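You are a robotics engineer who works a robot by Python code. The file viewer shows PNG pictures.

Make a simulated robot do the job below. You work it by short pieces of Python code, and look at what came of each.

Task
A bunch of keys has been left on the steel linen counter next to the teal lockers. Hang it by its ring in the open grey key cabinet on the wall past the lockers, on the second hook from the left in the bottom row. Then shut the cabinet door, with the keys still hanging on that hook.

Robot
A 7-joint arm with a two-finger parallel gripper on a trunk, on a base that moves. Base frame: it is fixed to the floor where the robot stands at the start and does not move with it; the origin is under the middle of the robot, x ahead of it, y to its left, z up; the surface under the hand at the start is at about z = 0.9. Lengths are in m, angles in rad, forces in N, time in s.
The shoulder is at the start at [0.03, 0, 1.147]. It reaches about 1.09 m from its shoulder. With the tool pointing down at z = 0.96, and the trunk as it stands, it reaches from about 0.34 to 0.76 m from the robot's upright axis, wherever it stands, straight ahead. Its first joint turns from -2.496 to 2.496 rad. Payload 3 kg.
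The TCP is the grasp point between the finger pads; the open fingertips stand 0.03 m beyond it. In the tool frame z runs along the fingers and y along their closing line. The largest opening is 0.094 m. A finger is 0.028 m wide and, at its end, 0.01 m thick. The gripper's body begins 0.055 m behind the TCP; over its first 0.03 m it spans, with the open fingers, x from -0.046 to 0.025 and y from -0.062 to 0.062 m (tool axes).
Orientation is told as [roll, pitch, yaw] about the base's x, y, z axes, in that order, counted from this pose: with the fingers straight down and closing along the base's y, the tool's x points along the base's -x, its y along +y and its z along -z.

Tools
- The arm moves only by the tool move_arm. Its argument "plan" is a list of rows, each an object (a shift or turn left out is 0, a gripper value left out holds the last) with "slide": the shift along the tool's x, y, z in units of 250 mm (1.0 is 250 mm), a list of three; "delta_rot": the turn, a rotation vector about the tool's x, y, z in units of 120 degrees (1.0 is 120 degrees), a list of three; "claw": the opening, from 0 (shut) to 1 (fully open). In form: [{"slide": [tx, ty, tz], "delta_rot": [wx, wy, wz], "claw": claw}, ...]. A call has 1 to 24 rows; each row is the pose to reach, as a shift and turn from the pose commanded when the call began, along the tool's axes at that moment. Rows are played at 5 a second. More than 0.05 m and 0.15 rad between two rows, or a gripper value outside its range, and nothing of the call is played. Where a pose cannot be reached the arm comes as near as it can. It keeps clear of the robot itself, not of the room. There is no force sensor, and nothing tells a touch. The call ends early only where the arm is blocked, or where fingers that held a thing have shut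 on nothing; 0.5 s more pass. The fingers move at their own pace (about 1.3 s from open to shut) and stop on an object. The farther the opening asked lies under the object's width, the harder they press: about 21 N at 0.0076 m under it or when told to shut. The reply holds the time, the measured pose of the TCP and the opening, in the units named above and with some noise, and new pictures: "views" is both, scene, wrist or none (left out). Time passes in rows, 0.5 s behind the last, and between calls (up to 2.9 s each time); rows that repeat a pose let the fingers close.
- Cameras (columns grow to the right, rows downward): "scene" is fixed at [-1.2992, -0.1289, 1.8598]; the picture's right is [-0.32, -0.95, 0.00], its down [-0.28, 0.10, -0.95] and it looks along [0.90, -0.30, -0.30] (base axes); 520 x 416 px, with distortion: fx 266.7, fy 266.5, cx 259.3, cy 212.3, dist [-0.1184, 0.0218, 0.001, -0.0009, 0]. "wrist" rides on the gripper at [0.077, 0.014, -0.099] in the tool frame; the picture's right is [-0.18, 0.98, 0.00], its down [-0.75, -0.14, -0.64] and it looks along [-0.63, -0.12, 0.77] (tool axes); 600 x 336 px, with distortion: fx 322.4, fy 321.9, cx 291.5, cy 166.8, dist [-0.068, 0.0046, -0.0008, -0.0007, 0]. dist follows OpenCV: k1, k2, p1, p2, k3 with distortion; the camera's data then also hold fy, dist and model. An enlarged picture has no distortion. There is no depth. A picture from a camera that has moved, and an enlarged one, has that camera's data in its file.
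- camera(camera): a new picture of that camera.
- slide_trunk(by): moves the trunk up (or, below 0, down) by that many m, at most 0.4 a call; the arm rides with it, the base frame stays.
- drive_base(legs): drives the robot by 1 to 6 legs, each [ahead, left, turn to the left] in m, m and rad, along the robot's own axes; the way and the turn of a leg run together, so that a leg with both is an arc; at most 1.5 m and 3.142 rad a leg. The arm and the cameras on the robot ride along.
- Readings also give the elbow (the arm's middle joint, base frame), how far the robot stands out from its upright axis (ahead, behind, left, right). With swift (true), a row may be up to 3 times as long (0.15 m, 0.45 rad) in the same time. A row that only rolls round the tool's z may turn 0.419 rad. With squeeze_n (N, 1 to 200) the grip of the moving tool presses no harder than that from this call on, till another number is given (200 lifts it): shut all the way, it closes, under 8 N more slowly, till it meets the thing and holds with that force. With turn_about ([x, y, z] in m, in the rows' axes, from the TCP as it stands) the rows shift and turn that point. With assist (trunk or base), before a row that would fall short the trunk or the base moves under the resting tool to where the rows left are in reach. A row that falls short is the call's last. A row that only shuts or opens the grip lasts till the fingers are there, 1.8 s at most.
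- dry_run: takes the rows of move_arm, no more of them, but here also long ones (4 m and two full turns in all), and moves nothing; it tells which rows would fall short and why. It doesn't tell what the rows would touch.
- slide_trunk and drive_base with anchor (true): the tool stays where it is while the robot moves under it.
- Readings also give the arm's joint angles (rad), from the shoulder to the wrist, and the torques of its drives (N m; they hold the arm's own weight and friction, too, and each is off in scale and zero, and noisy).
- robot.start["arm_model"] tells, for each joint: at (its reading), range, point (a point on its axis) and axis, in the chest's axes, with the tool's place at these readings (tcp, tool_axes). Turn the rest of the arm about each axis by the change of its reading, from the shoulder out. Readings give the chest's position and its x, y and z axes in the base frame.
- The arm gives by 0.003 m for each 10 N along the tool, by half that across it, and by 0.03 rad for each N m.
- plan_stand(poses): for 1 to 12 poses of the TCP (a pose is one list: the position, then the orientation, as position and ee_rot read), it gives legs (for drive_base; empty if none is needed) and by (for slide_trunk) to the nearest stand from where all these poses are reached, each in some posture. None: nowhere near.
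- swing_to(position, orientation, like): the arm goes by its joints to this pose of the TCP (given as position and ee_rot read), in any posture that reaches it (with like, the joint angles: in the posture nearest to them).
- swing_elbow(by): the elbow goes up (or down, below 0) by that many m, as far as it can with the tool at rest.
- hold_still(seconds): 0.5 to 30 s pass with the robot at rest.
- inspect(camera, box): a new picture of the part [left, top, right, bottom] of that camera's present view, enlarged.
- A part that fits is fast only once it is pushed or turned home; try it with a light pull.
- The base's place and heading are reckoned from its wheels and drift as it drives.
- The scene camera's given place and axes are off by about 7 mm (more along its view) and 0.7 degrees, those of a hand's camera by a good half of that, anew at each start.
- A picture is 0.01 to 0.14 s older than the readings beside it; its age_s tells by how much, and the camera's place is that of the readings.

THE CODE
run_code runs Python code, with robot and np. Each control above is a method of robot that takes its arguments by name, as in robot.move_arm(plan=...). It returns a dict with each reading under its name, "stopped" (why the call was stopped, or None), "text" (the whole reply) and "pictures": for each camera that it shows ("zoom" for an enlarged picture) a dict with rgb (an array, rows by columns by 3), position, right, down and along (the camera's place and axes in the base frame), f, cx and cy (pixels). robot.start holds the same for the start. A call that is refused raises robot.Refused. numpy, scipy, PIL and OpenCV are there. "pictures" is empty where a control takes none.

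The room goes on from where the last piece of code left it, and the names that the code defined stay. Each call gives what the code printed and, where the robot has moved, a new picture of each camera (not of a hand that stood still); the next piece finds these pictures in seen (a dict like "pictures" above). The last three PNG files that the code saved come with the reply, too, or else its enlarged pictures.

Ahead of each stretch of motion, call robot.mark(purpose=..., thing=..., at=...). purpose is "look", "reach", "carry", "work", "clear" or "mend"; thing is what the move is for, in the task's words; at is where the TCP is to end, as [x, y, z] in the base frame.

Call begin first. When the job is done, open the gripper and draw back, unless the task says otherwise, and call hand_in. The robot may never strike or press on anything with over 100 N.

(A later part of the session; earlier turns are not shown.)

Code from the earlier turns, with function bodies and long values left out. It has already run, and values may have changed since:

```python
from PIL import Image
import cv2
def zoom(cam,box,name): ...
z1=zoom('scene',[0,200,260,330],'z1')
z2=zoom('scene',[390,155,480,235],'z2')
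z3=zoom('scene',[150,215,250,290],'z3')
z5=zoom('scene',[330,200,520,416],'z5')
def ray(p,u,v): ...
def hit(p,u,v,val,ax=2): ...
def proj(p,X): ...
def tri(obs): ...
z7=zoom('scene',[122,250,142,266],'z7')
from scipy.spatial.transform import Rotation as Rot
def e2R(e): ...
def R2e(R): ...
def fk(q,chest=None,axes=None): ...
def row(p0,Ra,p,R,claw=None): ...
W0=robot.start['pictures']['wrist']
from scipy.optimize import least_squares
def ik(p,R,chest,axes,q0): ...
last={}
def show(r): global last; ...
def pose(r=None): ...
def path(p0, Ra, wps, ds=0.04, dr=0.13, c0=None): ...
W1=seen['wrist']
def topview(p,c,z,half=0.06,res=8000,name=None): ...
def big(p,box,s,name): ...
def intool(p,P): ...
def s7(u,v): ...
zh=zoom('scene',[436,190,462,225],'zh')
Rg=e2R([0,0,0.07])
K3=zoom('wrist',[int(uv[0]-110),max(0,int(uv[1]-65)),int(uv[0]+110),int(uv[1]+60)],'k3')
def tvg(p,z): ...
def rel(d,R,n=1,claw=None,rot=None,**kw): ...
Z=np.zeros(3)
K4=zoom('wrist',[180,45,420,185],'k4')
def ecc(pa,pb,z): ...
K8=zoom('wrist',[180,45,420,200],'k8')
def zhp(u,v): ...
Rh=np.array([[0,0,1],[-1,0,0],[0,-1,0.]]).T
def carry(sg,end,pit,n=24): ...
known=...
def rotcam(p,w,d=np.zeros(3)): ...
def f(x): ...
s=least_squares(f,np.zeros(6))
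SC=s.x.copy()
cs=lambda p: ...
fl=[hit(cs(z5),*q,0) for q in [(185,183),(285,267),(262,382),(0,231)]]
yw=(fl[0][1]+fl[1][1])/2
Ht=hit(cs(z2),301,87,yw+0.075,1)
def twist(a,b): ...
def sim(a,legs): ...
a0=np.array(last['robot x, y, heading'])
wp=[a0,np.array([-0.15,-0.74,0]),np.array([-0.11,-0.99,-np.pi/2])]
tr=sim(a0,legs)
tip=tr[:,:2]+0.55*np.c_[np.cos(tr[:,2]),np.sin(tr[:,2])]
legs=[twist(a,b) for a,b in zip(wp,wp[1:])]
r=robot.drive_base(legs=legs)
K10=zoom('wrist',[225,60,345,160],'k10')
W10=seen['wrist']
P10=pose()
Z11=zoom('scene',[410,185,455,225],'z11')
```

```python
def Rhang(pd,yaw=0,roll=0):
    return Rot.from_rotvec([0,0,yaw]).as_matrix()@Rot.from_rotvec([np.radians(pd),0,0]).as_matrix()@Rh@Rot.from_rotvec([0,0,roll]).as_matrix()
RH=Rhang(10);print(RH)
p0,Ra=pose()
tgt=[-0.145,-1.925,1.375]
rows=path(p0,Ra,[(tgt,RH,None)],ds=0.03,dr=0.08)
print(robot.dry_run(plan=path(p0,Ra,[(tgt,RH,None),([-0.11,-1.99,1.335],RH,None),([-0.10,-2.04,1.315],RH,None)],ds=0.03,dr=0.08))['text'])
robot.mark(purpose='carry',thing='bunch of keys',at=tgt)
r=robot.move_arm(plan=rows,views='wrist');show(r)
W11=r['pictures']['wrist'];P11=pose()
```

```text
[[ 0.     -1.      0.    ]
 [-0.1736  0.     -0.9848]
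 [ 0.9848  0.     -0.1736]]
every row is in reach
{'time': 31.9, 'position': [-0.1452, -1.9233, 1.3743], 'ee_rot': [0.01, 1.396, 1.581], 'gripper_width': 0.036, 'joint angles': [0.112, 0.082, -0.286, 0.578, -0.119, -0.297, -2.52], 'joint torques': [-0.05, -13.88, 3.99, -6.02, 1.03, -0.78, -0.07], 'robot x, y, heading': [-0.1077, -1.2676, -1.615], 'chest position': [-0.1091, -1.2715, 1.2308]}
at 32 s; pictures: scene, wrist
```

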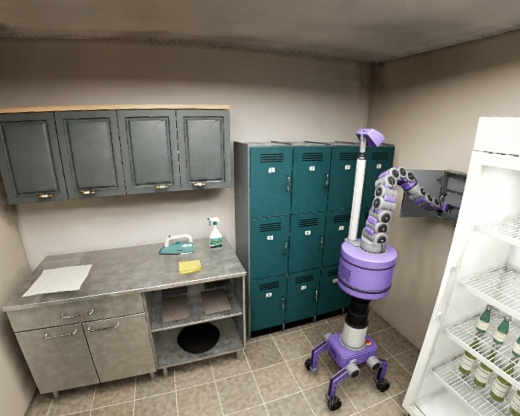

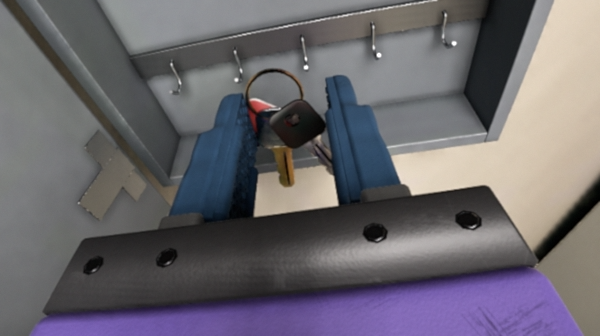

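```python
H1=zoom('wrist',[160,25,320,115],'h1')
H1r=zoom('wrist',[340,0,540,150],'h1r')
Z12=zoom('scene',[425,188,465,222],'z12')
```

```text
{'position': array([-0.1591, -1.8384,  1.4667]), 'right': array([-0.9832,  0.0325, -0.1797]), 'down': array([ 0.1406,  0.7625, -0.6315]), 'along': array([ 0.1165, -0.6461, -0.7543]), 'f': 1146.8, 'cx': 487.9, 'cy': 516.8, 'age_s': 0.034} (332, 600, 3)
{'position': array([-0.1591, -1.8384,  1.4667]), 'right': array([-0.9832,  0.0325, -0.1797]), 'down': array([ 0.1406,  0.7625, -0.6315]), 'along': array([ 0.1165, -0.6461, -0.7543]), 'f': 664.0, 'cx': -23.4, 'cy': 366.4, 'age_s': 0.034} (332, 600, 3)
{'position': array([-1.2992, -0.1289,  1.8598]), 'right': array([-0.3187, -0.9479,  0.    ]), 'down': array([-0.2849,  0.0958, -0.9538]), 'along': array([ 0.904 , -0.3039, -0.3006]), 'f': 2874.6, 'cx': -1877.2, 'cy': 295.8, 'age_s': 0.103} (417, 520, 3)
at 32 s; pictures: h1.png, h1r.png, z12.png
```

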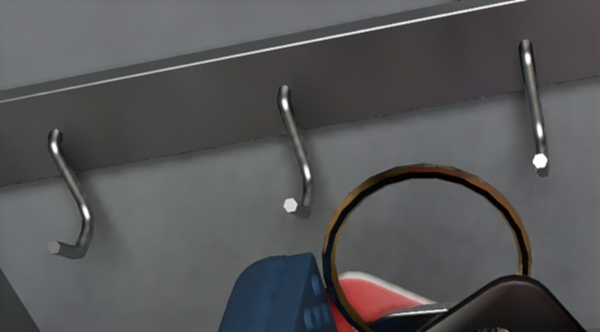

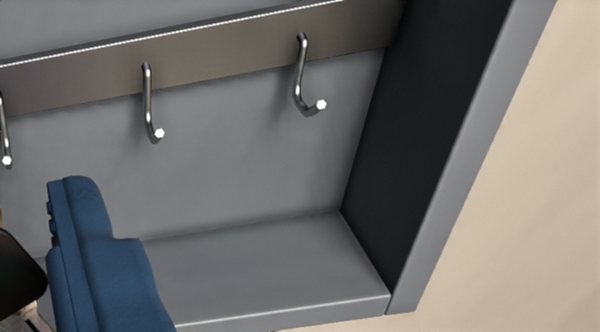

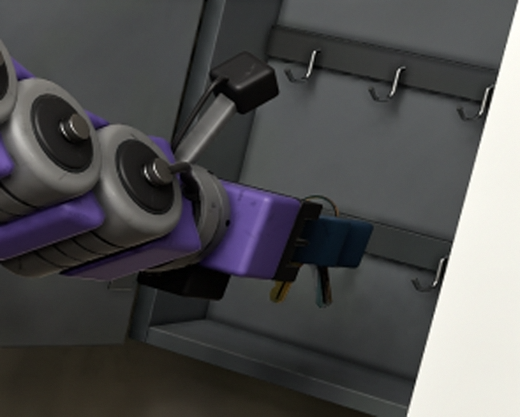

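```python
CT=np.array([0.077,0.014,-0.099])
CA=np.array([[-0.1835,0.983,0.0],[-0.7545,-0.1408,-0.641],[-0.630,-0.1178,0.7675]]).T  # camera axes in the tool frame
def campose(p):
    M=np.array([p['right'],p['down'],p['along']]).T@CA.T
    R=Rot.from_matrix(M).as_matrix()
    return p['position']-R@CT,R
T=intool(K10,campose(K10))
ringpx=[(262,36),(176,115),(356,118),(200,62),(325,58),(190,168),(228,194)]
for z in (0.026,0.027,0.028,0.029):
    X=np.array([hit(T,*q,z) for q in ringpx])[:,:2]
    s=least_squares(lambda c:np.linalg.norm(X-c[:2],axis=1)-c[2],[0.01,0,0.012]);print(z,s.x,np.abs(s.fun).max())
print('opening',hit(T,262,43,0.028),hit(T,262,158,0.028),hit(T,215,133,0.029),'tipkey',hit(intool(K8,campose(K8)),274,304,0.028))
# radius of the ring as it lay on the counter
X=np.array([hit(K4,*q,0.9045) for q in [(255,65),(194,125),(321,115),(212,80),(300,76),(207,160),(235,178)]])[:,:2]
print(least_squares(lambda c:np.linalg.norm(X-c[:2],axis=1)-c[2],[0.69,0.22,0.012]).x)
pp,RR=campose(H1);print(pp,R2e(RR))
top=pp+RR@hit(T,262,36,0.028);uv=proj(cs(Z12),top);print(top,uv)
off=(np.array([319,197])-uv)/Z12['f']
def al(p):
    q=cs(p);q['cx']=p['cx']+off[0]*p['f'];q['cy']=p['cy']+off[1]*p['f'];return q
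for a,b in [((54,247),(180,413)),((290,205),(515,510)),((540,161),(868,610)),((284,91),(635,422)),((56,134),(302,334))]:
    print(tri([(H1,*a),(al(zh),*zhp(*b)[1:])]))
print([hit(p,u,v,1.33) for p,u,v in [(H1,54,247),(H1,290,205),(H1,540,161),(H1r,159,133),(H1r,321,104)]])
```

```text
0.026 [ 0.014  -0.0051  0.0119] 0.0003179683462532449
0.027 [ 0.0135 -0.0053  0.012 ] 0.00032051199728566106
0.028 [ 0.013  -0.0054  0.0121] 0.0003230556833480249
0.029 [ 0.0125 -0.0056  0.0122] 0.000325599392481871
opening [ 0.0242 -0.0035  0.028 ] [ 0.0082 -0.007   0.028 ] [ 0.0126 -0.0126  0.029 ] tipkey [-0.0412 -0.0099  0.028 ]
[0.6918 0.2231 0.012 ]
[-0.1453 -1.9225  1.3736] [0.0062 1.3957 1.5763]
[-0.142  -1.9544  1.3934] [363.1552 212.6238]
(array([-0.0488, -2.0413,  1.3365]), [2.487146440447823e-05, 2.4871464404458922e-05])
(array([-0.1001, -2.0428,  1.3354]), [7.066715131007118e-05, 7.066715131005042e-05])
(array([-0.1524, -2.0424,  1.3353]), [0.0002502831085470603, 0.00025028310854712167])
(array([-0.1011, -2.0638,  1.3485]), [0.0006282924570200289, 0.0006282924570199304])
(array([-0.0489, -2.0656,  1.3477]), [0.0006850969818549047, 0.0006850969818544953])
[array([-0.0433, -2.0514,  1.33  ]), array([-0.0977, -2.0513,  1.33  ]), array([-0.1523, -2.051 ,  1.33  ]), array([-0.2068, -2.0511,  1.33  ]), array([-0.2618, -2.0511,  1.33  ])]
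at 32 s; pictures: none, as the robot has not moved
```

```python
OP=np.array([0.0168,-0.005,0.027])
tgt=np.array([-0.100,-2.020,1.349])-RH@OP;print(tgt)
robot.mark(purpose='carry',thing='bunch of keys',at=tgt.tolist())
rows=path(pp,RR,[(pp+(tgt-pp)*0.88,RH,None),(tgt,RH,None)],ds=0.025,dr=0.08)
r=robot.move_arm(plan=rows,views='wrist');show(r)
W12=r['pictures']['wrist']
H2=zoom('wrist',[225,50,345,130],'h2')
H2w=zoom('wrist',[130,20,500,200],'h2w')
Z13=zoom('scene',[430,192,462,222],'z13')
print(campose(H2)[0],R2e(campose(H2)[1]))
```

```text
[-0.105  -1.9905  1.3371]
{'time': 34.1, 'position': [-0.1055, -1.9973, 1.3391], 'ee_rot': [0.01, 1.396, 1.579], 'gripper_width': 0.036, 'joint angles': [0.117, 0.154, -0.347, 0.503, 0.08, -0.257, -2.566], 'joint torques': [0.29, -15.4, 4.42, -3.71, 1.08, -1.34, -0.09], 'robot x, y, heading': [-0.1077, -1.2675, -1.615], 'chest position': [-0.1087, -1.2719, 1.2307]}
{'position': array([-0.118 , -1.9098,  1.431 ]), 'right': array([-0.9832,  0.0311, -0.1799]), 'down': array([ 0.1396,  0.7632, -0.6309]), 'along': array([ 0.1176, -0.6454, -0.7547]), 'f': 1316.1, 'cx': 326.6, 'cy': 482.5, 'age_s': 0.047} (332, 600, 3)
{'position': array([-0.118 , -1.9098,  1.431 ]), 'right': array([-0.9832,  0.0311, -0.1799]), 'down': array([ 0.1396,  0.7632, -0.6309]), 'along': array([ 0.1176, -0.6454, -0.7547]), 'f': 502.4, 'cx': 259.4, 'cy': 258.8, 'age_s': 0.047} (332, 600, 3)
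{'position': array([-1.2992, -0.1289,  1.8598]), 'right': array([-0.3187, -0.9479,  0.    ]), 'down': array([-0.2849,  0.0958, -0.9538]), 'along': array([ 0.904 , -0.3039, -0.3006]), 'f': 3439.1, 'cx': -2309.5, 'cy': 284.4, 'age_s': 0.083} (417, 520, 3)
[-0.104  -1.9938  1.3379] [0.005  1.395  1.5766]
at 34 s; pictures: scene, wrist, h2.png, h2w.png, z13.png
```

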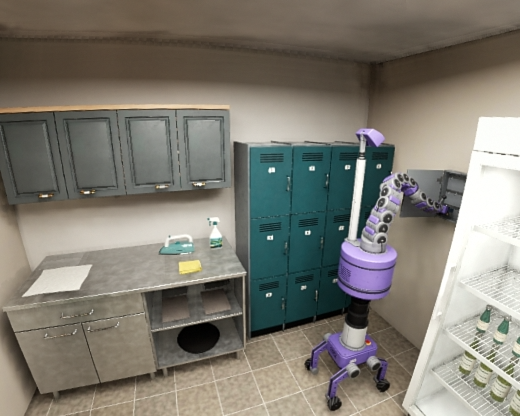

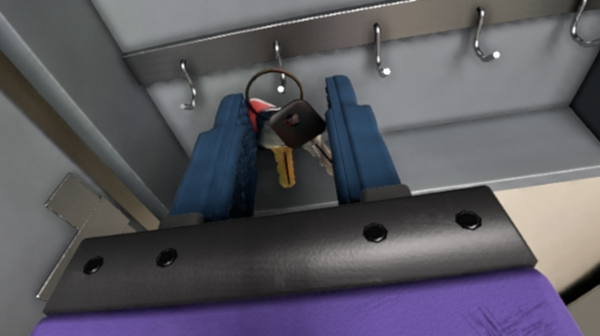

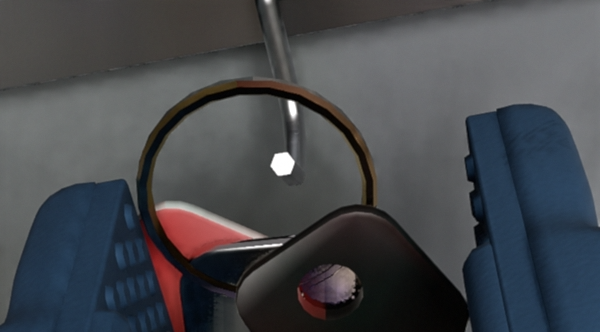

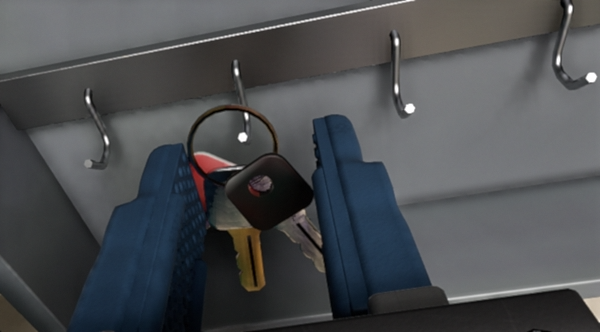

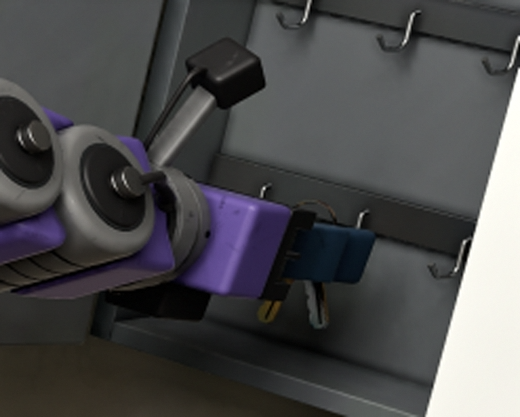

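```python
H2r=zoom('wrist',[455,0,600,70],'h2r')
for a,b in [((H1,54,247),(H2w,88,163)),((H1,290,205),(H2,282,164)),((H1,540,161),(H2w,409.5,108)),((H1r,159,133),(H2w,591,77.5))]:
    print(tri([a,b]))
pp,RR=campose(H2)
top=pp+RR@hit(T,262,36,0.027);uv=proj(cs(Z13),top);print(top,uv)
off=(np.array([316,202])-uv)/Z13['f']
for a,b in [((H2w,88,163),(180,413)),((H2,282,164),(515,510)),((H2w,409.5,108),(868,610))]:
    print('scene',tri([a,(al(zh),*zhp(*b)[1:])]))
print('opening',pp+RR@OP)
for nm,q in dict(root=(650,420),bend=(630,428),low=(603,530),bot=(575,547),bot2=(540,546),tip=(515,510)).items(): print(nm,hit(al(zh),*zhp(*q)[1:],-0.0995,0))
print('floor',tri([(H1r,340,211),(W12,570,106)]))
```

```text
{'position': array([-0.118 , -1.9098,  1.431 ]), 'right': array([-0.9832,  0.0311, -0.1799]), 'down': array([ 0.1396,  0.7632, -0.6309]), 'along': array([ 0.1176, -0.6454, -0.7547]), 'f': 1131.3, 'cx': -588.6, 'cy': 660.9, 'age_s': 0.047} (332, 600, 3)
(array([-0.0425, -2.0523,  1.3293]), [0.00028153354191801517, 0.0002815335419177083])
(array([-0.0986, -2.048 ,  1.332 ]), [8.75984160523631e-05, 8.75984160519569e-05])
(array([-0.1525, -2.0466,  1.333 ]), [0.00011527832632669728, 0.0001152783263266097])
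(array([-0.2055, -2.0452,  1.3339]), [3.0577865378848416e-05, 3.0577865378672044e-05])
[-0.1008 -2.0248  1.3582] [369.3458 218.281 ]
scene (array([-0.049 , -2.0403,  1.338 ]), [0.0003983600987769249, 0.00039836009877725217])
scene (array([-0.0996, -2.0425,  1.3363]), [0.0005123615672890224, 0.0005123615672892402])
scene (array([-0.1517, -2.0431,  1.3359]), [0.0002509502083591168, 0.0002509502083590995])
opening [-0.099  -2.0233  1.3497]
root [-0.0995 -2.0687  1.3489]
bend [-0.0995 -2.0647  1.3479]
low [-0.0995 -2.0646  1.3314]
bot [-0.0995 -2.0592  1.3291]
bot2 [-0.0995 -2.0512  1.33  ]
tip [-0.0995 -2.0435  1.3365]
floor (array([-0.2923, -2.0749,  1.2603]), [0.00021314452461063354, 0.00021314452461083109])
at 34 s; pictures: h2r.png
```

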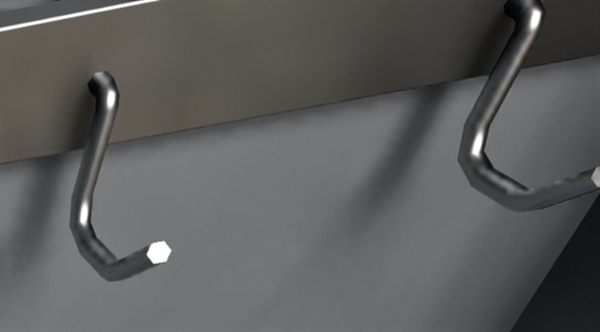

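```python
O1=[(0,H1,54,247),(1,H1,290,205),(2,H1,540,161),(3,H1r,159,133),(4,H1r,321,104)]
O2=[(0,H2w,88,163),(1,H2,282,164),(2,H2w,409.5,108),(3,H2r,159,252)]
def fitrow(O,sp):
    def f(x): return np.concatenate([(proj(p,x[:3]+(i-1)*sp*np.array([-1,x[3],x[4]]))-[u,v])/p['f']*1000 for i,p,u,v in O])
    s=least_squares(f,[-0.1,-2.045,1.334,0,0]);return s.x,np.abs(s.fun).max()
for sp in (0.051,0.052,0.053,0.054): print(sp,fitrow(O1,sp),fitrow(O2,sp))
tip=fitrow(O2,0.0525)[0][:3]
for q in [(600,179),(524,199),(490,180),(472,155),(532,10)]: print(hit(H2r,*q,tip[0]-3*0.0525,0)-tip)
```

```text
0.051 (array([-0.1017, -2.0375,  1.3388,  0.0069,  0.0037]), np.float64(0.40316600372038053)) (array([-0.0997, -2.0398,  1.338 ,  0.0054,  0.0029]), np.float64(0.7876613020996832))
0.052 (array([-0.1005, -2.0414,  1.3363,  0.0069,  0.0037]), np.float64(0.4031660210316502)) (array([-0.0993, -2.0423,  1.3361,  0.0054,  0.0029]), np.float64(0.7876612965016797))
0.053 (array([-0.0994, -2.0453,  1.3338,  0.0069,  0.0037]), np.float64(0.4031656198121825)) (array([-0.099 , -2.0449,  1.3343,  0.0054,  0.0029]), np.float64(0.787661299296384))
0.054 (array([-0.0983, -2.0492,  1.3313,  0.0069,  0.0037]), np.float64(0.4031659808264805)) (array([-0.0986, -2.0474,  1.3325,  0.0054,  0.0029]), np.float64(0.7876612992130688))
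[-0.1575  0.0004 -0.0002]
[-0.1575 -0.0079 -0.0073]
[-0.1575 -0.0145 -0.008 ]
[-0.1575 -0.0194 -0.0068]
[-0.1575 -0.0222  0.0114]
at 34 s; pictures: none, as the robot has not moved
```

```python
o0=pp+RR@OP
pts=[[-0.0998,-2.033,1.3428],[-0.1002,-2.040,1.3378],[-0.1002,-2.046,1.3336],[-0.1002,-2.0515,1.3295],[-0.1002,-2.0555,1.3262]]
robot.mark(purpose='carry',thing='bunch of keys',at=(np.array(pts[-1])-RR@OP).tolist())
rows=[row(Z,RR,np.array(p)-o0,RR) for p in pts]
r=robot.move_arm(plan=rows,views='wrist');show(r)
H3=zoom('wrist',[225,40,345,130],'h3')
H3w=zoom('wrist',[110,10,520,200],'h3w')
Z14=zoom('scene',[430,192,462,222],'z14')
print(campose(H3)[0],R2e(campose(H3)[1]))
```

```text
{'time': 35.4, 'position': [-0.107, -2.0253, 1.3143], 'ee_rot': [0.008, 1.399, 1.578], 'gripper_width': 0.0364, 'joint angles': [0.182, 0.188, -0.377, 0.468, 0.136, -0.248, -2.594], 'joint torques': [0.75, -12.18, 5.07, -3.24, 0.84, -0.19, -0.02], 'robot x, y, heading': [-0.1077, -1.2676, -1.615], 'chest position': [-0.1088, -1.2715, 1.2308]}
{'position': array([-0.1185, -1.9394,  1.4075]), 'right': array([-0.9832,  0.0304, -0.1799]), 'down': array([ 0.1394,  0.7611, -0.6335]), 'along': array([ 0.1177, -0.648 , -0.7525]), 'f': 1167.2, 'cx': 323.6, 'cy': 465.5, 'age_s': 0.045} (332, 600, 3)
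{'position': array([-0.1185, -1.9394,  1.4075]), 'right': array([-0.9832,  0.0304, -0.1799]), 'down': array([ 0.1394,  0.7611, -0.6335]), 'along': array([ 0.1177, -0.648 , -0.7525]), 'f': 449.8, 'cx': 262.9, 'cy': 257.2, 'age_s': 0.045} (332, 600, 3)
{'position': array([-1.2992, -0.1289,  1.8598]), 'right': array([-0.3187, -0.9479,  0.    ]), 'down': array([-0.2849,  0.0958, -0.9538]), 'along': array([ 0.904 , -0.3039, -0.3006]), 'f': 3439.1, 'cx': -2309.5, 'cy': 284.4, 'age_s': 0.048} (417, 520, 3)
[-0.1045 -2.0237  1.3146] [0.0056 1.3984 1.5773]
at 35 s; pictures: scene, wrist, h3.png, h3w.png, z14.png
```

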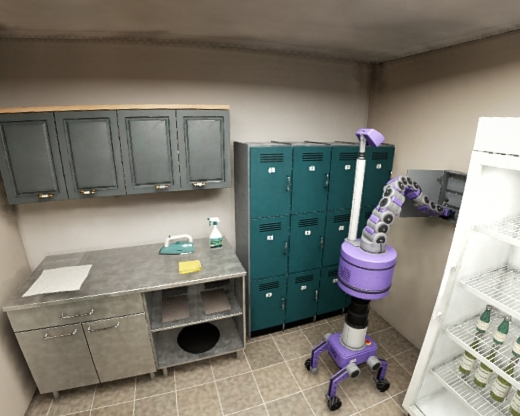

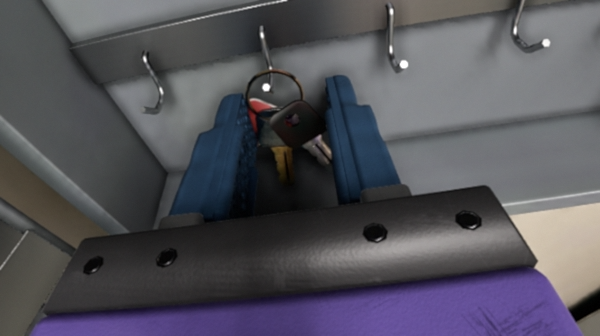

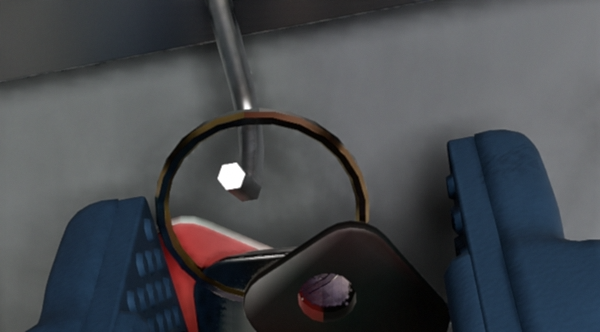

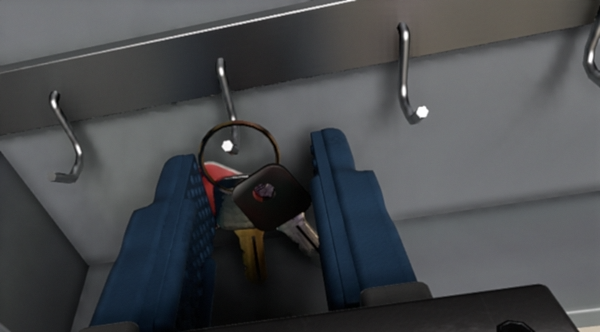

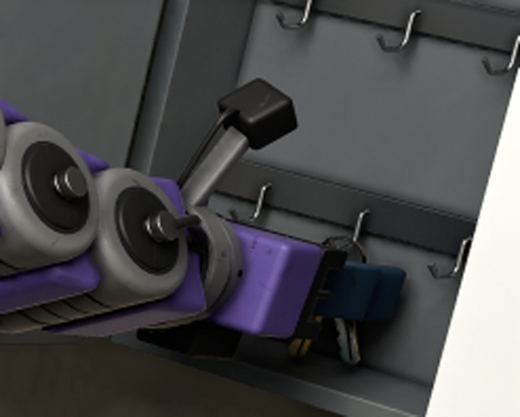

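```python
pp,RR=campose(H3)
H3l=zoom('wrist',[115,45,235,135],'h3l');H3r=zoom('wrist',[370,0,570,90],'h3r')
big(Z14,(290,190,440,330),5,'z14b')
O3=[(0,H3w,53,178),(1,H3,231,176),(2,H3w,422,112),(3,seen['wrist'],546.5,43.5)]
x,e=fitrow(O3,0.0528);print(x,e)
print('tip in tool',RR.T@(x[:3]-pp),'opening',pp+RR@OP,'ring top',pp+RR@[0.0255,-0.0053,0.027])
```

```text
{'position': array([-0.1185, -1.9394,  1.4075]), 'right': array([-0.9832,  0.0304, -0.1799]), 'down': array([ 0.1394,  0.7611, -0.6335]), 'along': array([ 0.1177, -0.648 , -0.7525]), 'f': 1142.3, 'cx': 722.4, 'cy': 445.0, 'age_s': 0.045} (332, 600, 3)
{'position': array([-0.1185, -1.9394,  1.4075]), 'right': array([-0.9832,  0.0304, -0.1799]), 'down': array([ 0.1394,  0.7611, -0.6335]), 'along': array([ 0.1177, -0.648 , -0.7525]), 'f': 871.0, 'cx': -213.9, 'cy': 510.9, 'age_s': 0.045} (332, 600, 3)
[-0.0983 -2.0444  1.3344  0.0071  0.0075] 2.0780531126719053
tip in tool [ 0.0231 -0.0061  0.017 ] opening [-0.0995 -2.0532  1.3266] ring top [-0.0991 -2.0547  1.3351]
at 35 s; pictures: h3l.png, h3r.png, z14b.png
```

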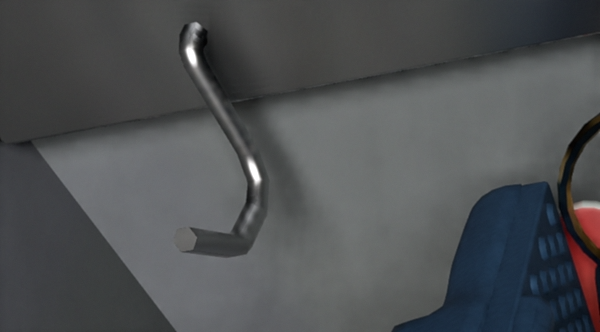

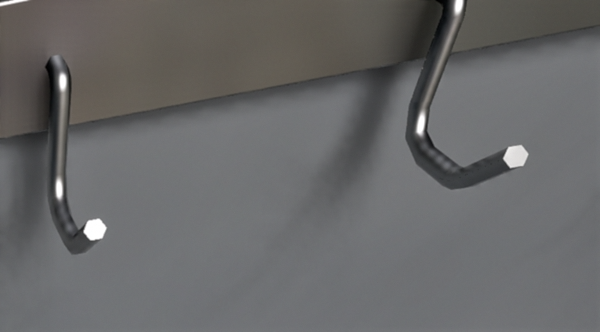

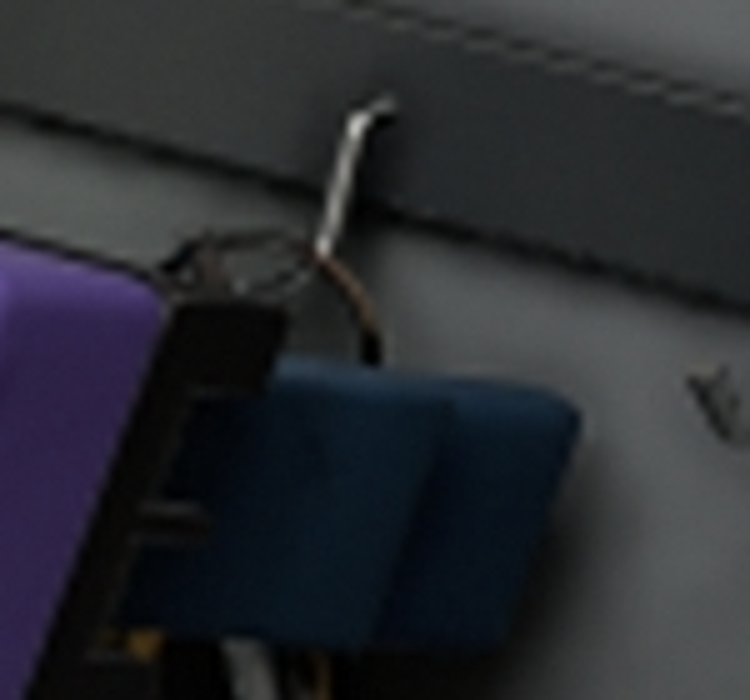

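```python
d=np.array([0.0003,-0.002,-0.005])
robot.mark(purpose='carry',thing='bunch of keys',at=(pp+d).tolist())
r=rel(d,RR,n=2,views='wrist')
H4=zoom('wrist',[225,40,345,130],'h4')
robot.mark(purpose='clear',thing='bunch of keys',at=(pp+d).tolist())
r=robot.move_arm(plan=[{'claw':0.44},{'claw':0.62}],views='wrist');show(r)
H5=zoom('wrist',[180,30,400,200],'h5')
Z15=zoom('scene',[430,192,462,222],'z15')
```

```text
{'time': 36.3, 'position': [-0.1058, -2.0263, 1.3136], 'ee_rot': [0.0, 1.411, 1.572], 'gripper_width': 0.0361, 'joint angles': [0.209, 0.192, -0.41, 0.463, 0.161, -0.251, -2.56], 'joint torques': [1.03, 3.87, 2.99, 8.5, 0.12, 5.84, -0.1], 'robot x, y, heading': [-0.1077, -1.2675, -1.615], 'chest position': [-0.1087, -1.2697, 1.2305]}
{'position': array([-0.12  , -1.9403,  1.4048]), 'right': array([-0.9833,  0.0248, -0.1804]), 'down': array([ 0.137 ,  0.7535, -0.6431]), 'along': array([ 0.12  , -0.6571, -0.7442]), 'f': 1167.2, 'cx': 323.6, 'cy': 465.5, 'age_s': 0.027} (332, 600, 3)
{'time': 37.5, 'position': [-0.1063, -2.0296, 1.3087], 'ee_rot': [-0.028, 1.397, 1.546], 'gripper_width': 0.0582, 'joint angles': [0.209, 0.192, -0.405, 0.461, 0.145, -0.246, -2.552], 'joint torques': [0.04, -14.84, 5.3, -3.09, 0.84, -0.95, 0.01], 'robot x, y, heading': [-0.1077, -1.2676, -1.615], 'chest position': [-0.1089, -1.2718, 1.23]}
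{'position': array([-0.1196, -1.9432,  1.4026]), 'right': array([-0.9822,  0.0279, -0.1858]), 'down': array([ 0.1409,  0.7636, -0.6301]), 'along': array([ 0.1243, -0.6451, -0.754 ]), 'f': 617.3, 'cx': 302.7, 'cy': 267.6, 'age_s': 0.041} (332, 600, 3)
{'position': array([-1.2992, -0.1289,  1.8598]), 'right': array([-0.3187, -0.9479,  0.    ]), 'down': array([-0.2849,  0.0958, -0.9538]), 'along': array([ 0.904 , -0.3039, -0.3006]), 'f': 3439.1, 'cx': -2309.5, 'cy': 284.4, 'age_s': 0.078} (417, 520, 3)
at 38 s; pictures: scene, wrist, h4.png, h5.png, z15.png
```

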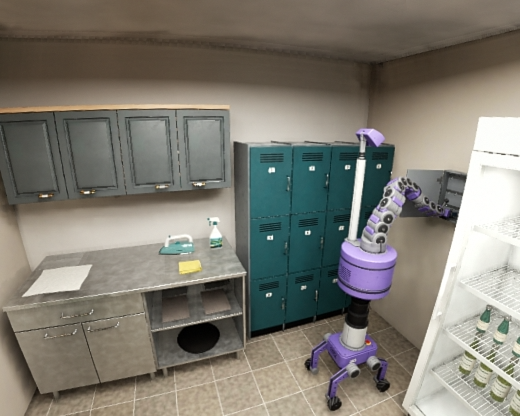

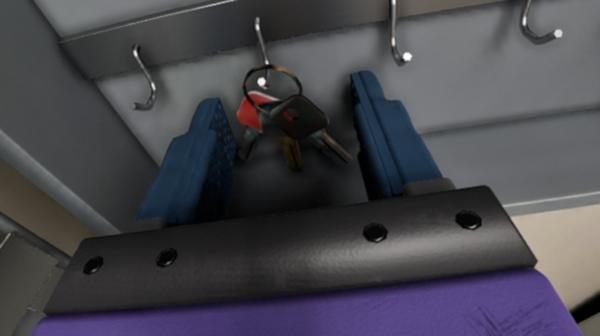

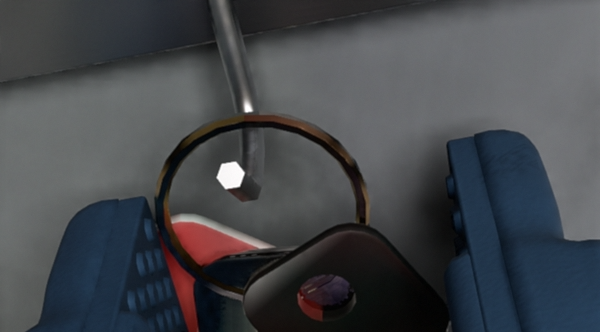

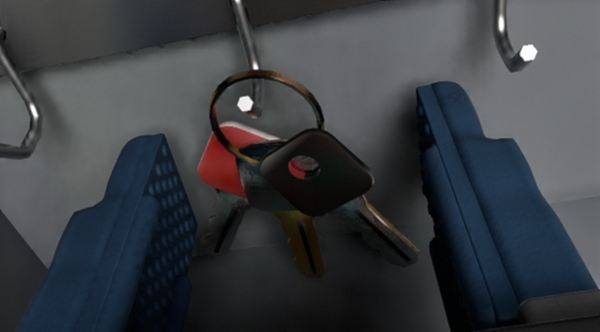

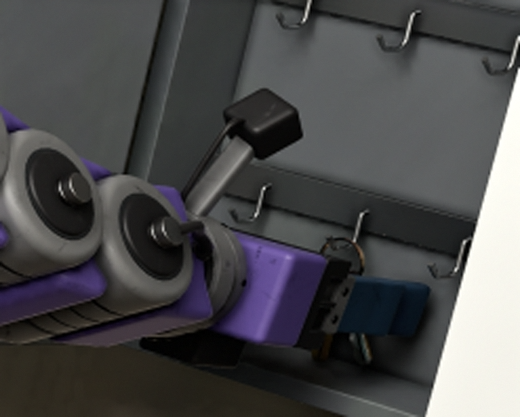

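```python
def bright(p,name,g=0.55,s=2,box=None):
    im=(255*(p['rgb']/255.)**g).astype(np.uint8);im=Image.fromarray(im)
    if box: im=im.crop(box)
    im.resize((im.width*s,im.height*s),Image.BICUBIC).save(name+'.png')
H6=zoom('wrist',[225,50,325,120],'h6')
H7=zoom('wrist',[225,110,365,190],'h7')
bright(H6,'h6b');bright(H7,'h7b');bright(Z15,'z15b',s=5,box=(280,200,480,400))
```

```text
{'position': array([-0.1196, -1.9432,  1.4026]), 'right': array([-0.9822,  0.0279, -0.1858]), 'down': array([ 0.1409,  0.7636, -0.6301]), 'along': array([ 0.1243, -0.6451, -0.754 ]), 'f': 1500.7, 'cx': 377.6, 'cy': 550.3, 'age_s': 0.041} (332, 600, 3)
{'position': array([-0.1196, -1.9432,  1.4026]), 'right': array([-0.9822,  0.0279, -0.1858]), 'down': array([ 0.1409,  0.7636, -0.6301]), 'along': array([ 0.1243, -0.6451, -0.754 ]), 'f': 1328.0, 'cx': 285.1, 'cy': 235.5, 'age_s': 0.041} (332, 600, 3)
at 38 s; pictures: h6b.png, h7b.png, z15b.png
```

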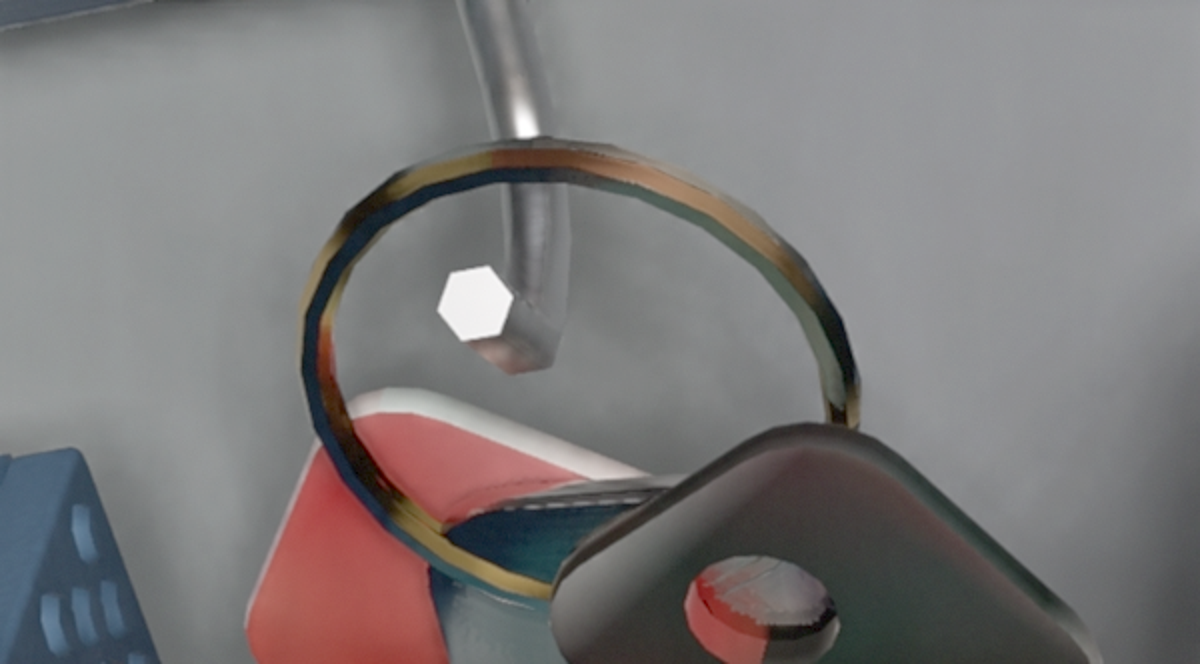

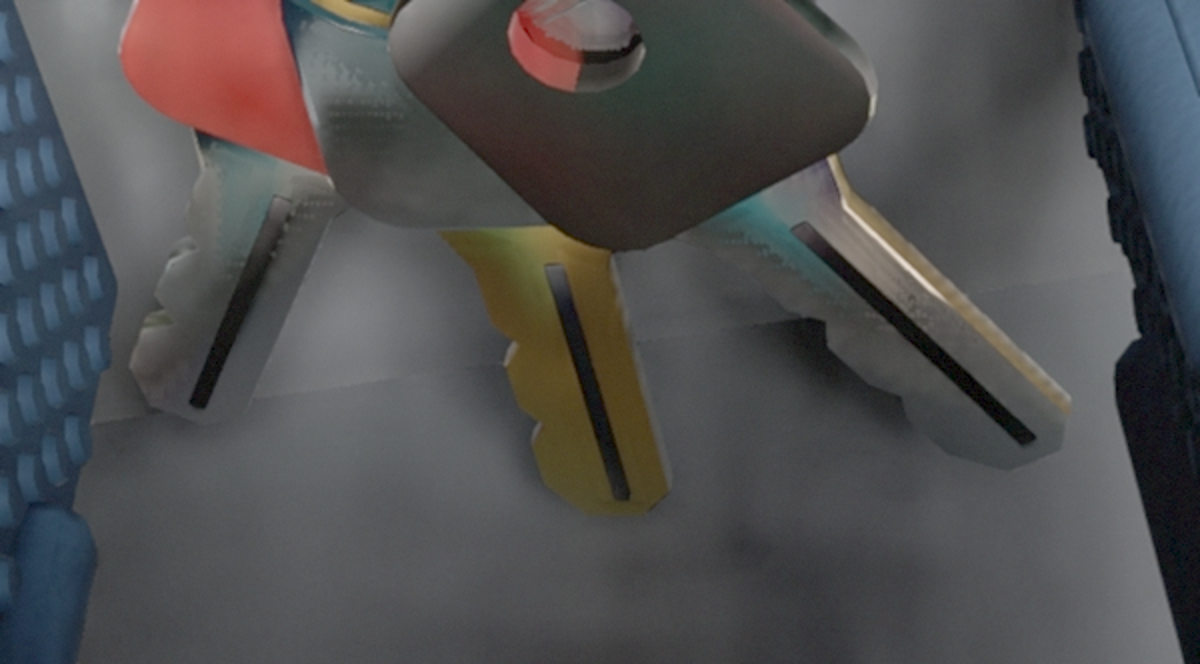

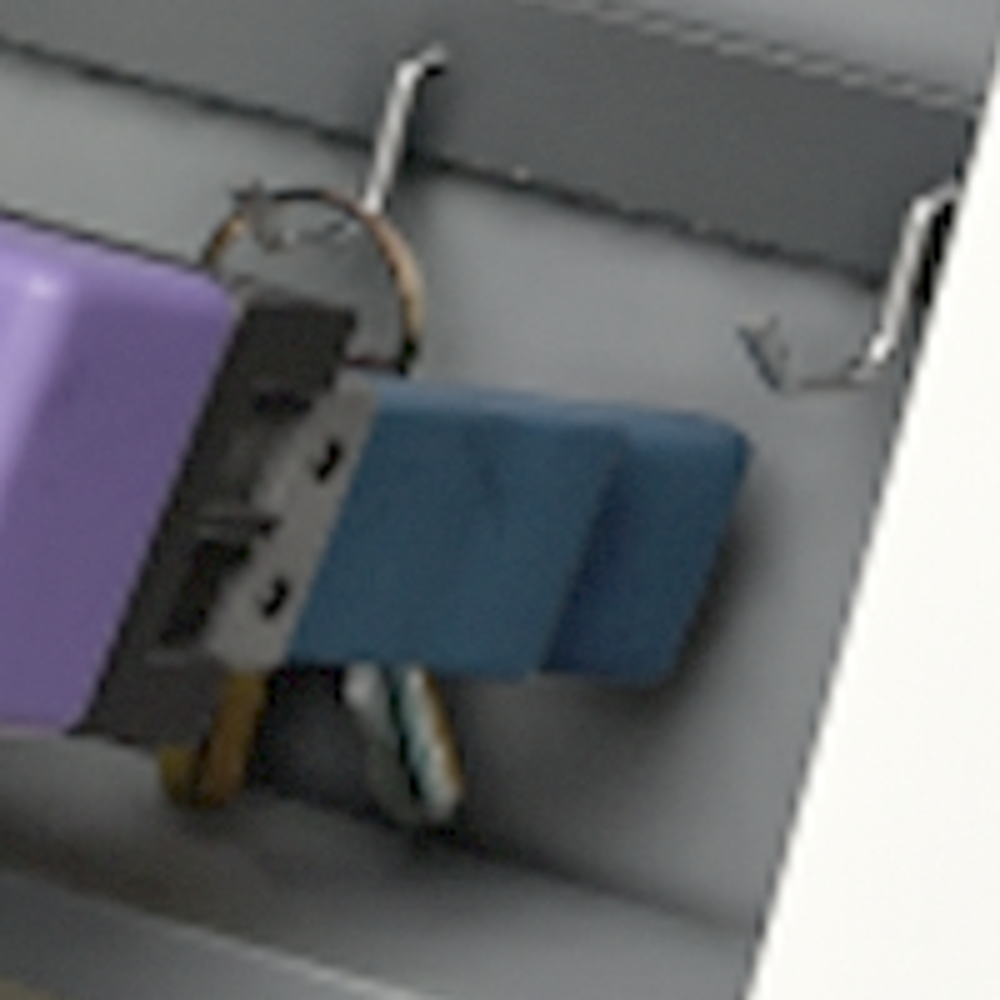

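```python
M={'r0':hit(K3,250,206,0.9022),'r1':hit(K3,218,279,0.9022),'y0':hit(K3,325,214,0.9045),'y1':hit(K3,341,290,0.9045),'b0':hit(K3,393,189,0.9068),'b1':hit(K3,455,250,0.9068),'hole':hit(K3,337,136,0.908)}
X=np.array([hit(K3,*q,0.9045) for q in [(292,26),(232,85),(354,75),(250,42),(335,42),(242,118)]])[:,:2]
rc=least_squares(lambda c:np.linalg.norm(X-c[:2],axis=1)-c[2],[0.69,0.22,0.012]).x;print(rc)
org=np.array([rc[0],rc[1],0.9045]);M={k:v-org for k,v in M.items()}
ytip=hit(K3,339,297,0.904)-org
ob={'r0':(H7,283/2,198/2),'r1':(H7,197/2,407/2),'y0':(H7,553/2,265/2),'y1':(H7,623/2,500/2),'b0':(H7,797/2,226/2),'b1':(H7,1029/2,441/2),'hole':(H6,765/2,615/2)}
rp=[(530,160),(400,190),(330,280),(320,385),(380,497),(480,572),(650,180),(780,262),(838,390)]
def unpack(x): return x[:3],Rot.from_rotvec(x[3:]).as_matrix()@Rh@Rg.T
def f(x):
    t,R=unpack(x);res=[]
    for k,(p,u,v) in ob.items(): res+=list(proj(p,t+R@M[k])-[u,v])
    for u,v in rp:
        o,d=ray(H6,u/2,v/2);n=R[:,2];Xp=o+d*((t-o)@n)/(d@n);res.append((np.linalg.norm(Xp-t)-rc[2])*9000)
    return np.array(res)
s=least_squares(f,[-0.1,-2.055,1.32,0,0,0]);t,R=unpack(s.x)
print(t,'normal',R[:,2],'axis',R@ytip/np.linalg.norm(ytip),np.abs(s.fun).max())
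print('ring top z',t[2]+rc[2],'key tip',t+R@ytip)
Wn=seen['wrist']
x,e=fitrow([(0,Wn,135,106),(1,H6,237.5,151),(2,H5,528,53),(3,Wn,558.5,34.5)],0.0528);print('tip',x,e)
print('trough',hit(H6,527/2,337/2,x[1]-0.008,1))
for yy in (-2.072,-2.075,-2.078): print('floor/back',hit(H7,47,212,yy,1),hit(H7,400,160,yy,1))
print('front floor edge',tri([(H1r,389,292),(W12,599,152)]))
a=al(zh);print('scene: floor back',hit(a,153,291,-0.0125,0),tri([(a,153,291),(H3w,89,266)]))
```

```text
[0.6907 0.2238 0.0121]
[-0.0996 -2.0542  1.3227] normal [0.1801 0.9836 0.0029] axis [-0.0136 -0.0037 -0.9999] 3.48588363588334
ring top z 1.3348081388836843 key tip [-0.1003 -2.0544  1.2675]
tip [-0.0984 -2.0448  1.3345  0.0142  0.0084] 1.476444682581523
trough [-0.0984 -2.0528  1.3271]
floor/back [-0.0618 -2.072   1.2649] [-0.1137 -2.072   1.2648]
floor/back [-0.0604 -2.075   1.2617] [-0.1136 -2.075   1.2615]
floor/back [-0.0591 -2.078   1.2585] [-0.1134 -2.078   1.2583]
front floor edge (array([-0.3089, -2.0477,  1.2354]), [0.0019079039625243075, 0.0019079039625245744])
scene: floor back [-0.0125 -2.0779  1.2642] (array([-0.0173, -2.0702,  1.2666]), [0.0002543210080306677, 0.00025432100803023474])
at 38 s; pictures: none, as the robot has not moved
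```

```python
r=robot.hold_still(seconds=0.7);show(r)
H6b=zoom('wrist',[225,50,325,120],'h6')
H7b=zoom('wrist',[225,110,365,190],'h7')
def shift(a,b,u,v,h=22):
    A=cv2.cvtColor(a['rgb'],cv2.COLOR_RGB2GRAY).astype(np.float32);B=cv2.cvtColor(b['rgb'],cv2.COLOR_RGB2GRAY).astype(np.float32)
    Mx=np.array([[1,0,u-h],[0,1,v-h]],np.float32)
    try: cc,Mx=cv2.findTransformECC(A[v-h:v+h,u-h:u+h].copy(),B,Mx,cv2.MOTION_TRANSLATION,(3,100,1e-6),None,3)
    except Exception: return None
    return round(cc,2),(Mx[:,2]-[u-h,v-h]).round(2)
for nm,a,b,u,v in [('hooktip',H6,H6b,238,151),('ringL',H6,H6b,180,112),('ringR',H6,H6b,395,140),('hole',H6,H6b,382,300),('yel',H7,H7b,305,240),('blk',H7,H7b,508,212),('red',H7,H7b,98,190)]: print(nm,shift(a,b,u,v))
bright(H6b,'h6b');bright(H7b,'h7b')
```

```text
{'time': 38.2, 'position': [-0.1062, -2.0296, 1.3087], 'ee_rot': [-0.026, 1.398, 1.547], 'gripper_width': 0.0582, 'joint angles': [0.209, 0.192, -0.405, 0.461, 0.145, -0.246, -2.552], 'joint torques': [0.07, -14.99, 5.31, -2.69, 0.96, -0.91, -0.04], 'robot x, y, heading': [-0.1077, -1.2675, -1.615], 'chest position': [-0.1089, -1.2719, 1.23]}
{'position': array([-0.1195, -1.9432,  1.4026]), 'right': array([-0.9822,  0.0278, -0.1856]), 'down': array([ 0.1408,  0.7635, -0.6302]), 'along': array([ 0.1242, -0.6452, -0.7539]), 'f': 1500.7, 'cx': 377.6, 'cy': 550.3, 'age_s': 0.04} (332, 600, 3)
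{'position': array([-0.1195, -1.9432,  1.4026]), 'right': array([-0.9822,  0.0278, -0.1856]), 'down': array([ 0.1408,  0.7635, -0.6302]), 'along': array([ 0.1242, -0.6452, -0.7539]), 'f': 1328.0, 'cx': 285.1, 'cy': 235.5, 'age_s': 0.04} (332, 600, 3)
hooktip (1.0, array([0.4 , 0.51]))
ringL (1.0, array([0.3 , 0.53]))
ringR (1.0, array([0.29, 0.62]))
hole (0.99, array([0.24, 0.54]))
yel (1.0, array([0.09, 0.17]))
blk (1.0, array([-0.05,  0.25]))
red (1.0, array([0.24, 0.15]))
at 38 s; pictures: scene, wrist, h7.png, h6b.png, h7b.png
```

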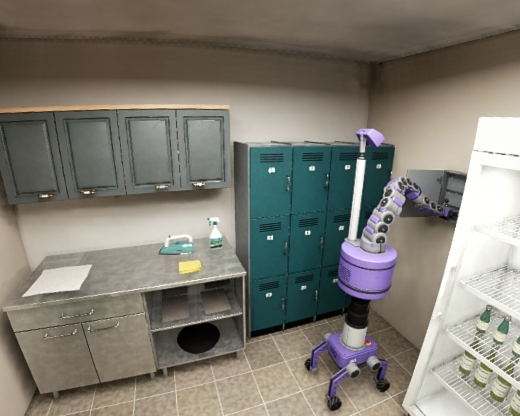

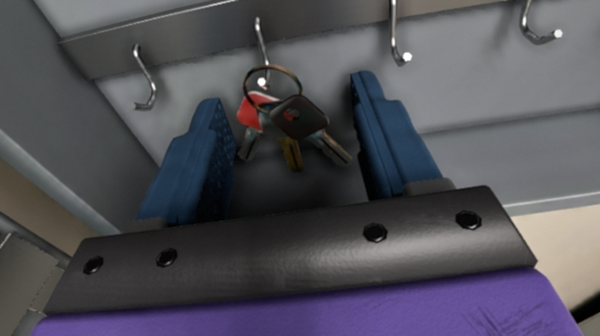

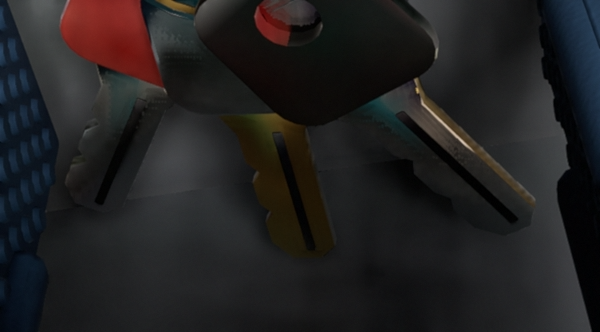

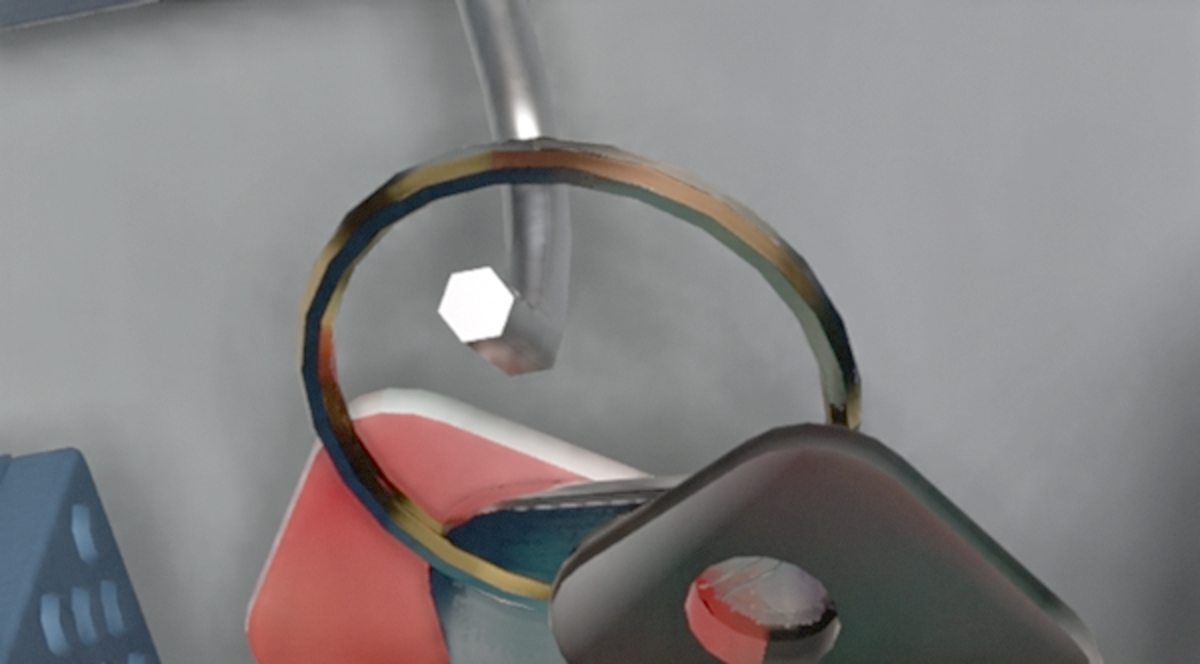

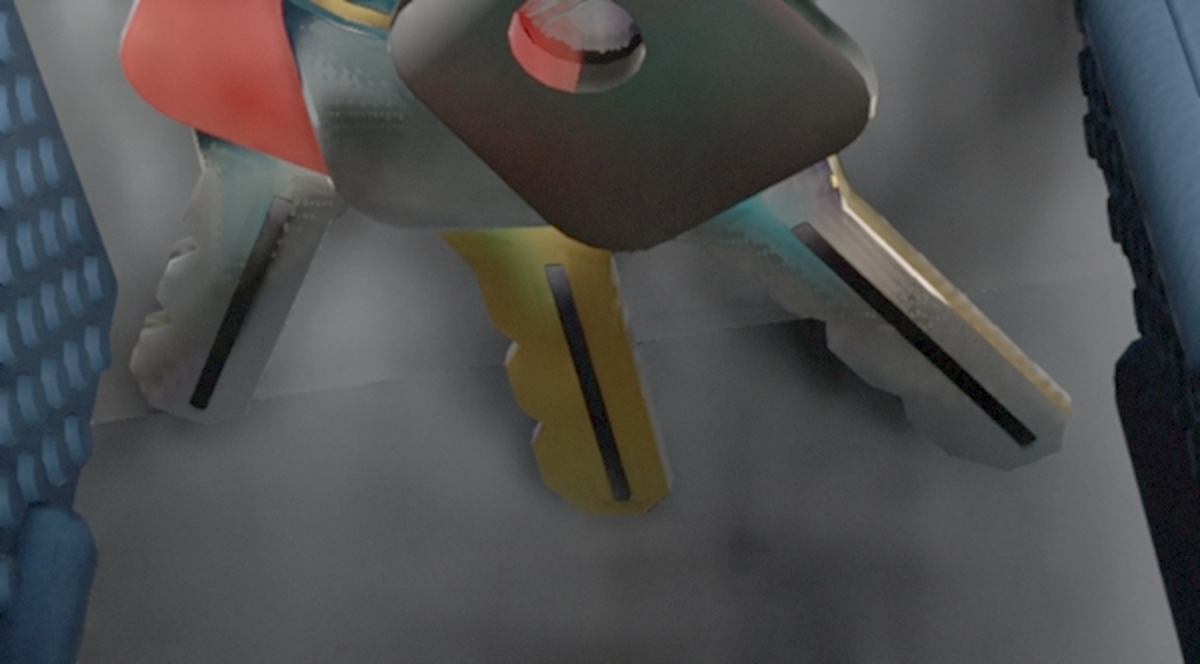

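```python
G1=zoom('wrist',[45,20,185,120],'g1');G2=zoom('wrist',[370,0,580,80],'g2');G3=zoom('wrist',[410,85,600,220],'g3')
bright(G1,'g1',0.7);bright(G2,'g2',0.7);bright(G3,'g3',0.7)
```

```text
{'position': array([-0.1195, -1.9432,  1.4026]), 'right': array([-0.9822,  0.0278, -0.1856]), 'down': array([ 0.1408,  0.7635, -0.6302]), 'along': array([ 0.1242, -0.6452, -0.7539]), 'f': 989.5, 'cx': 864.5, 'cy': 476.7, 'age_s': 0.04} (332, 600, 3)
{'position': array([-0.1195, -1.9432,  1.4026]), 'right': array([-0.9822,  0.0278, -0.1856]), 'down': array([ 0.1408,  0.7635, -0.6302]), 'along': array([ 0.1242, -0.6452, -0.7539]), 'f': 825.6, 'cx': -203.0, 'cy': 484.4, 'age_s': 0.04} (332, 600, 3)
{'position': array([-0.1195, -1.9432,  1.4026]), 'right': array([-0.9822,  0.0278, -0.1856]), 'down': array([ 0.1408,  0.7635, -0.6302]), 'along': array([ 0.1242, -0.6452, -0.7539]), 'f': 734.4, 'cx': -179.1, 'cy': 200.5, 'age_s': 0.04} (332, 600, 3)
at 38 s; pictures: g1.png, g2.png, g3.png
```

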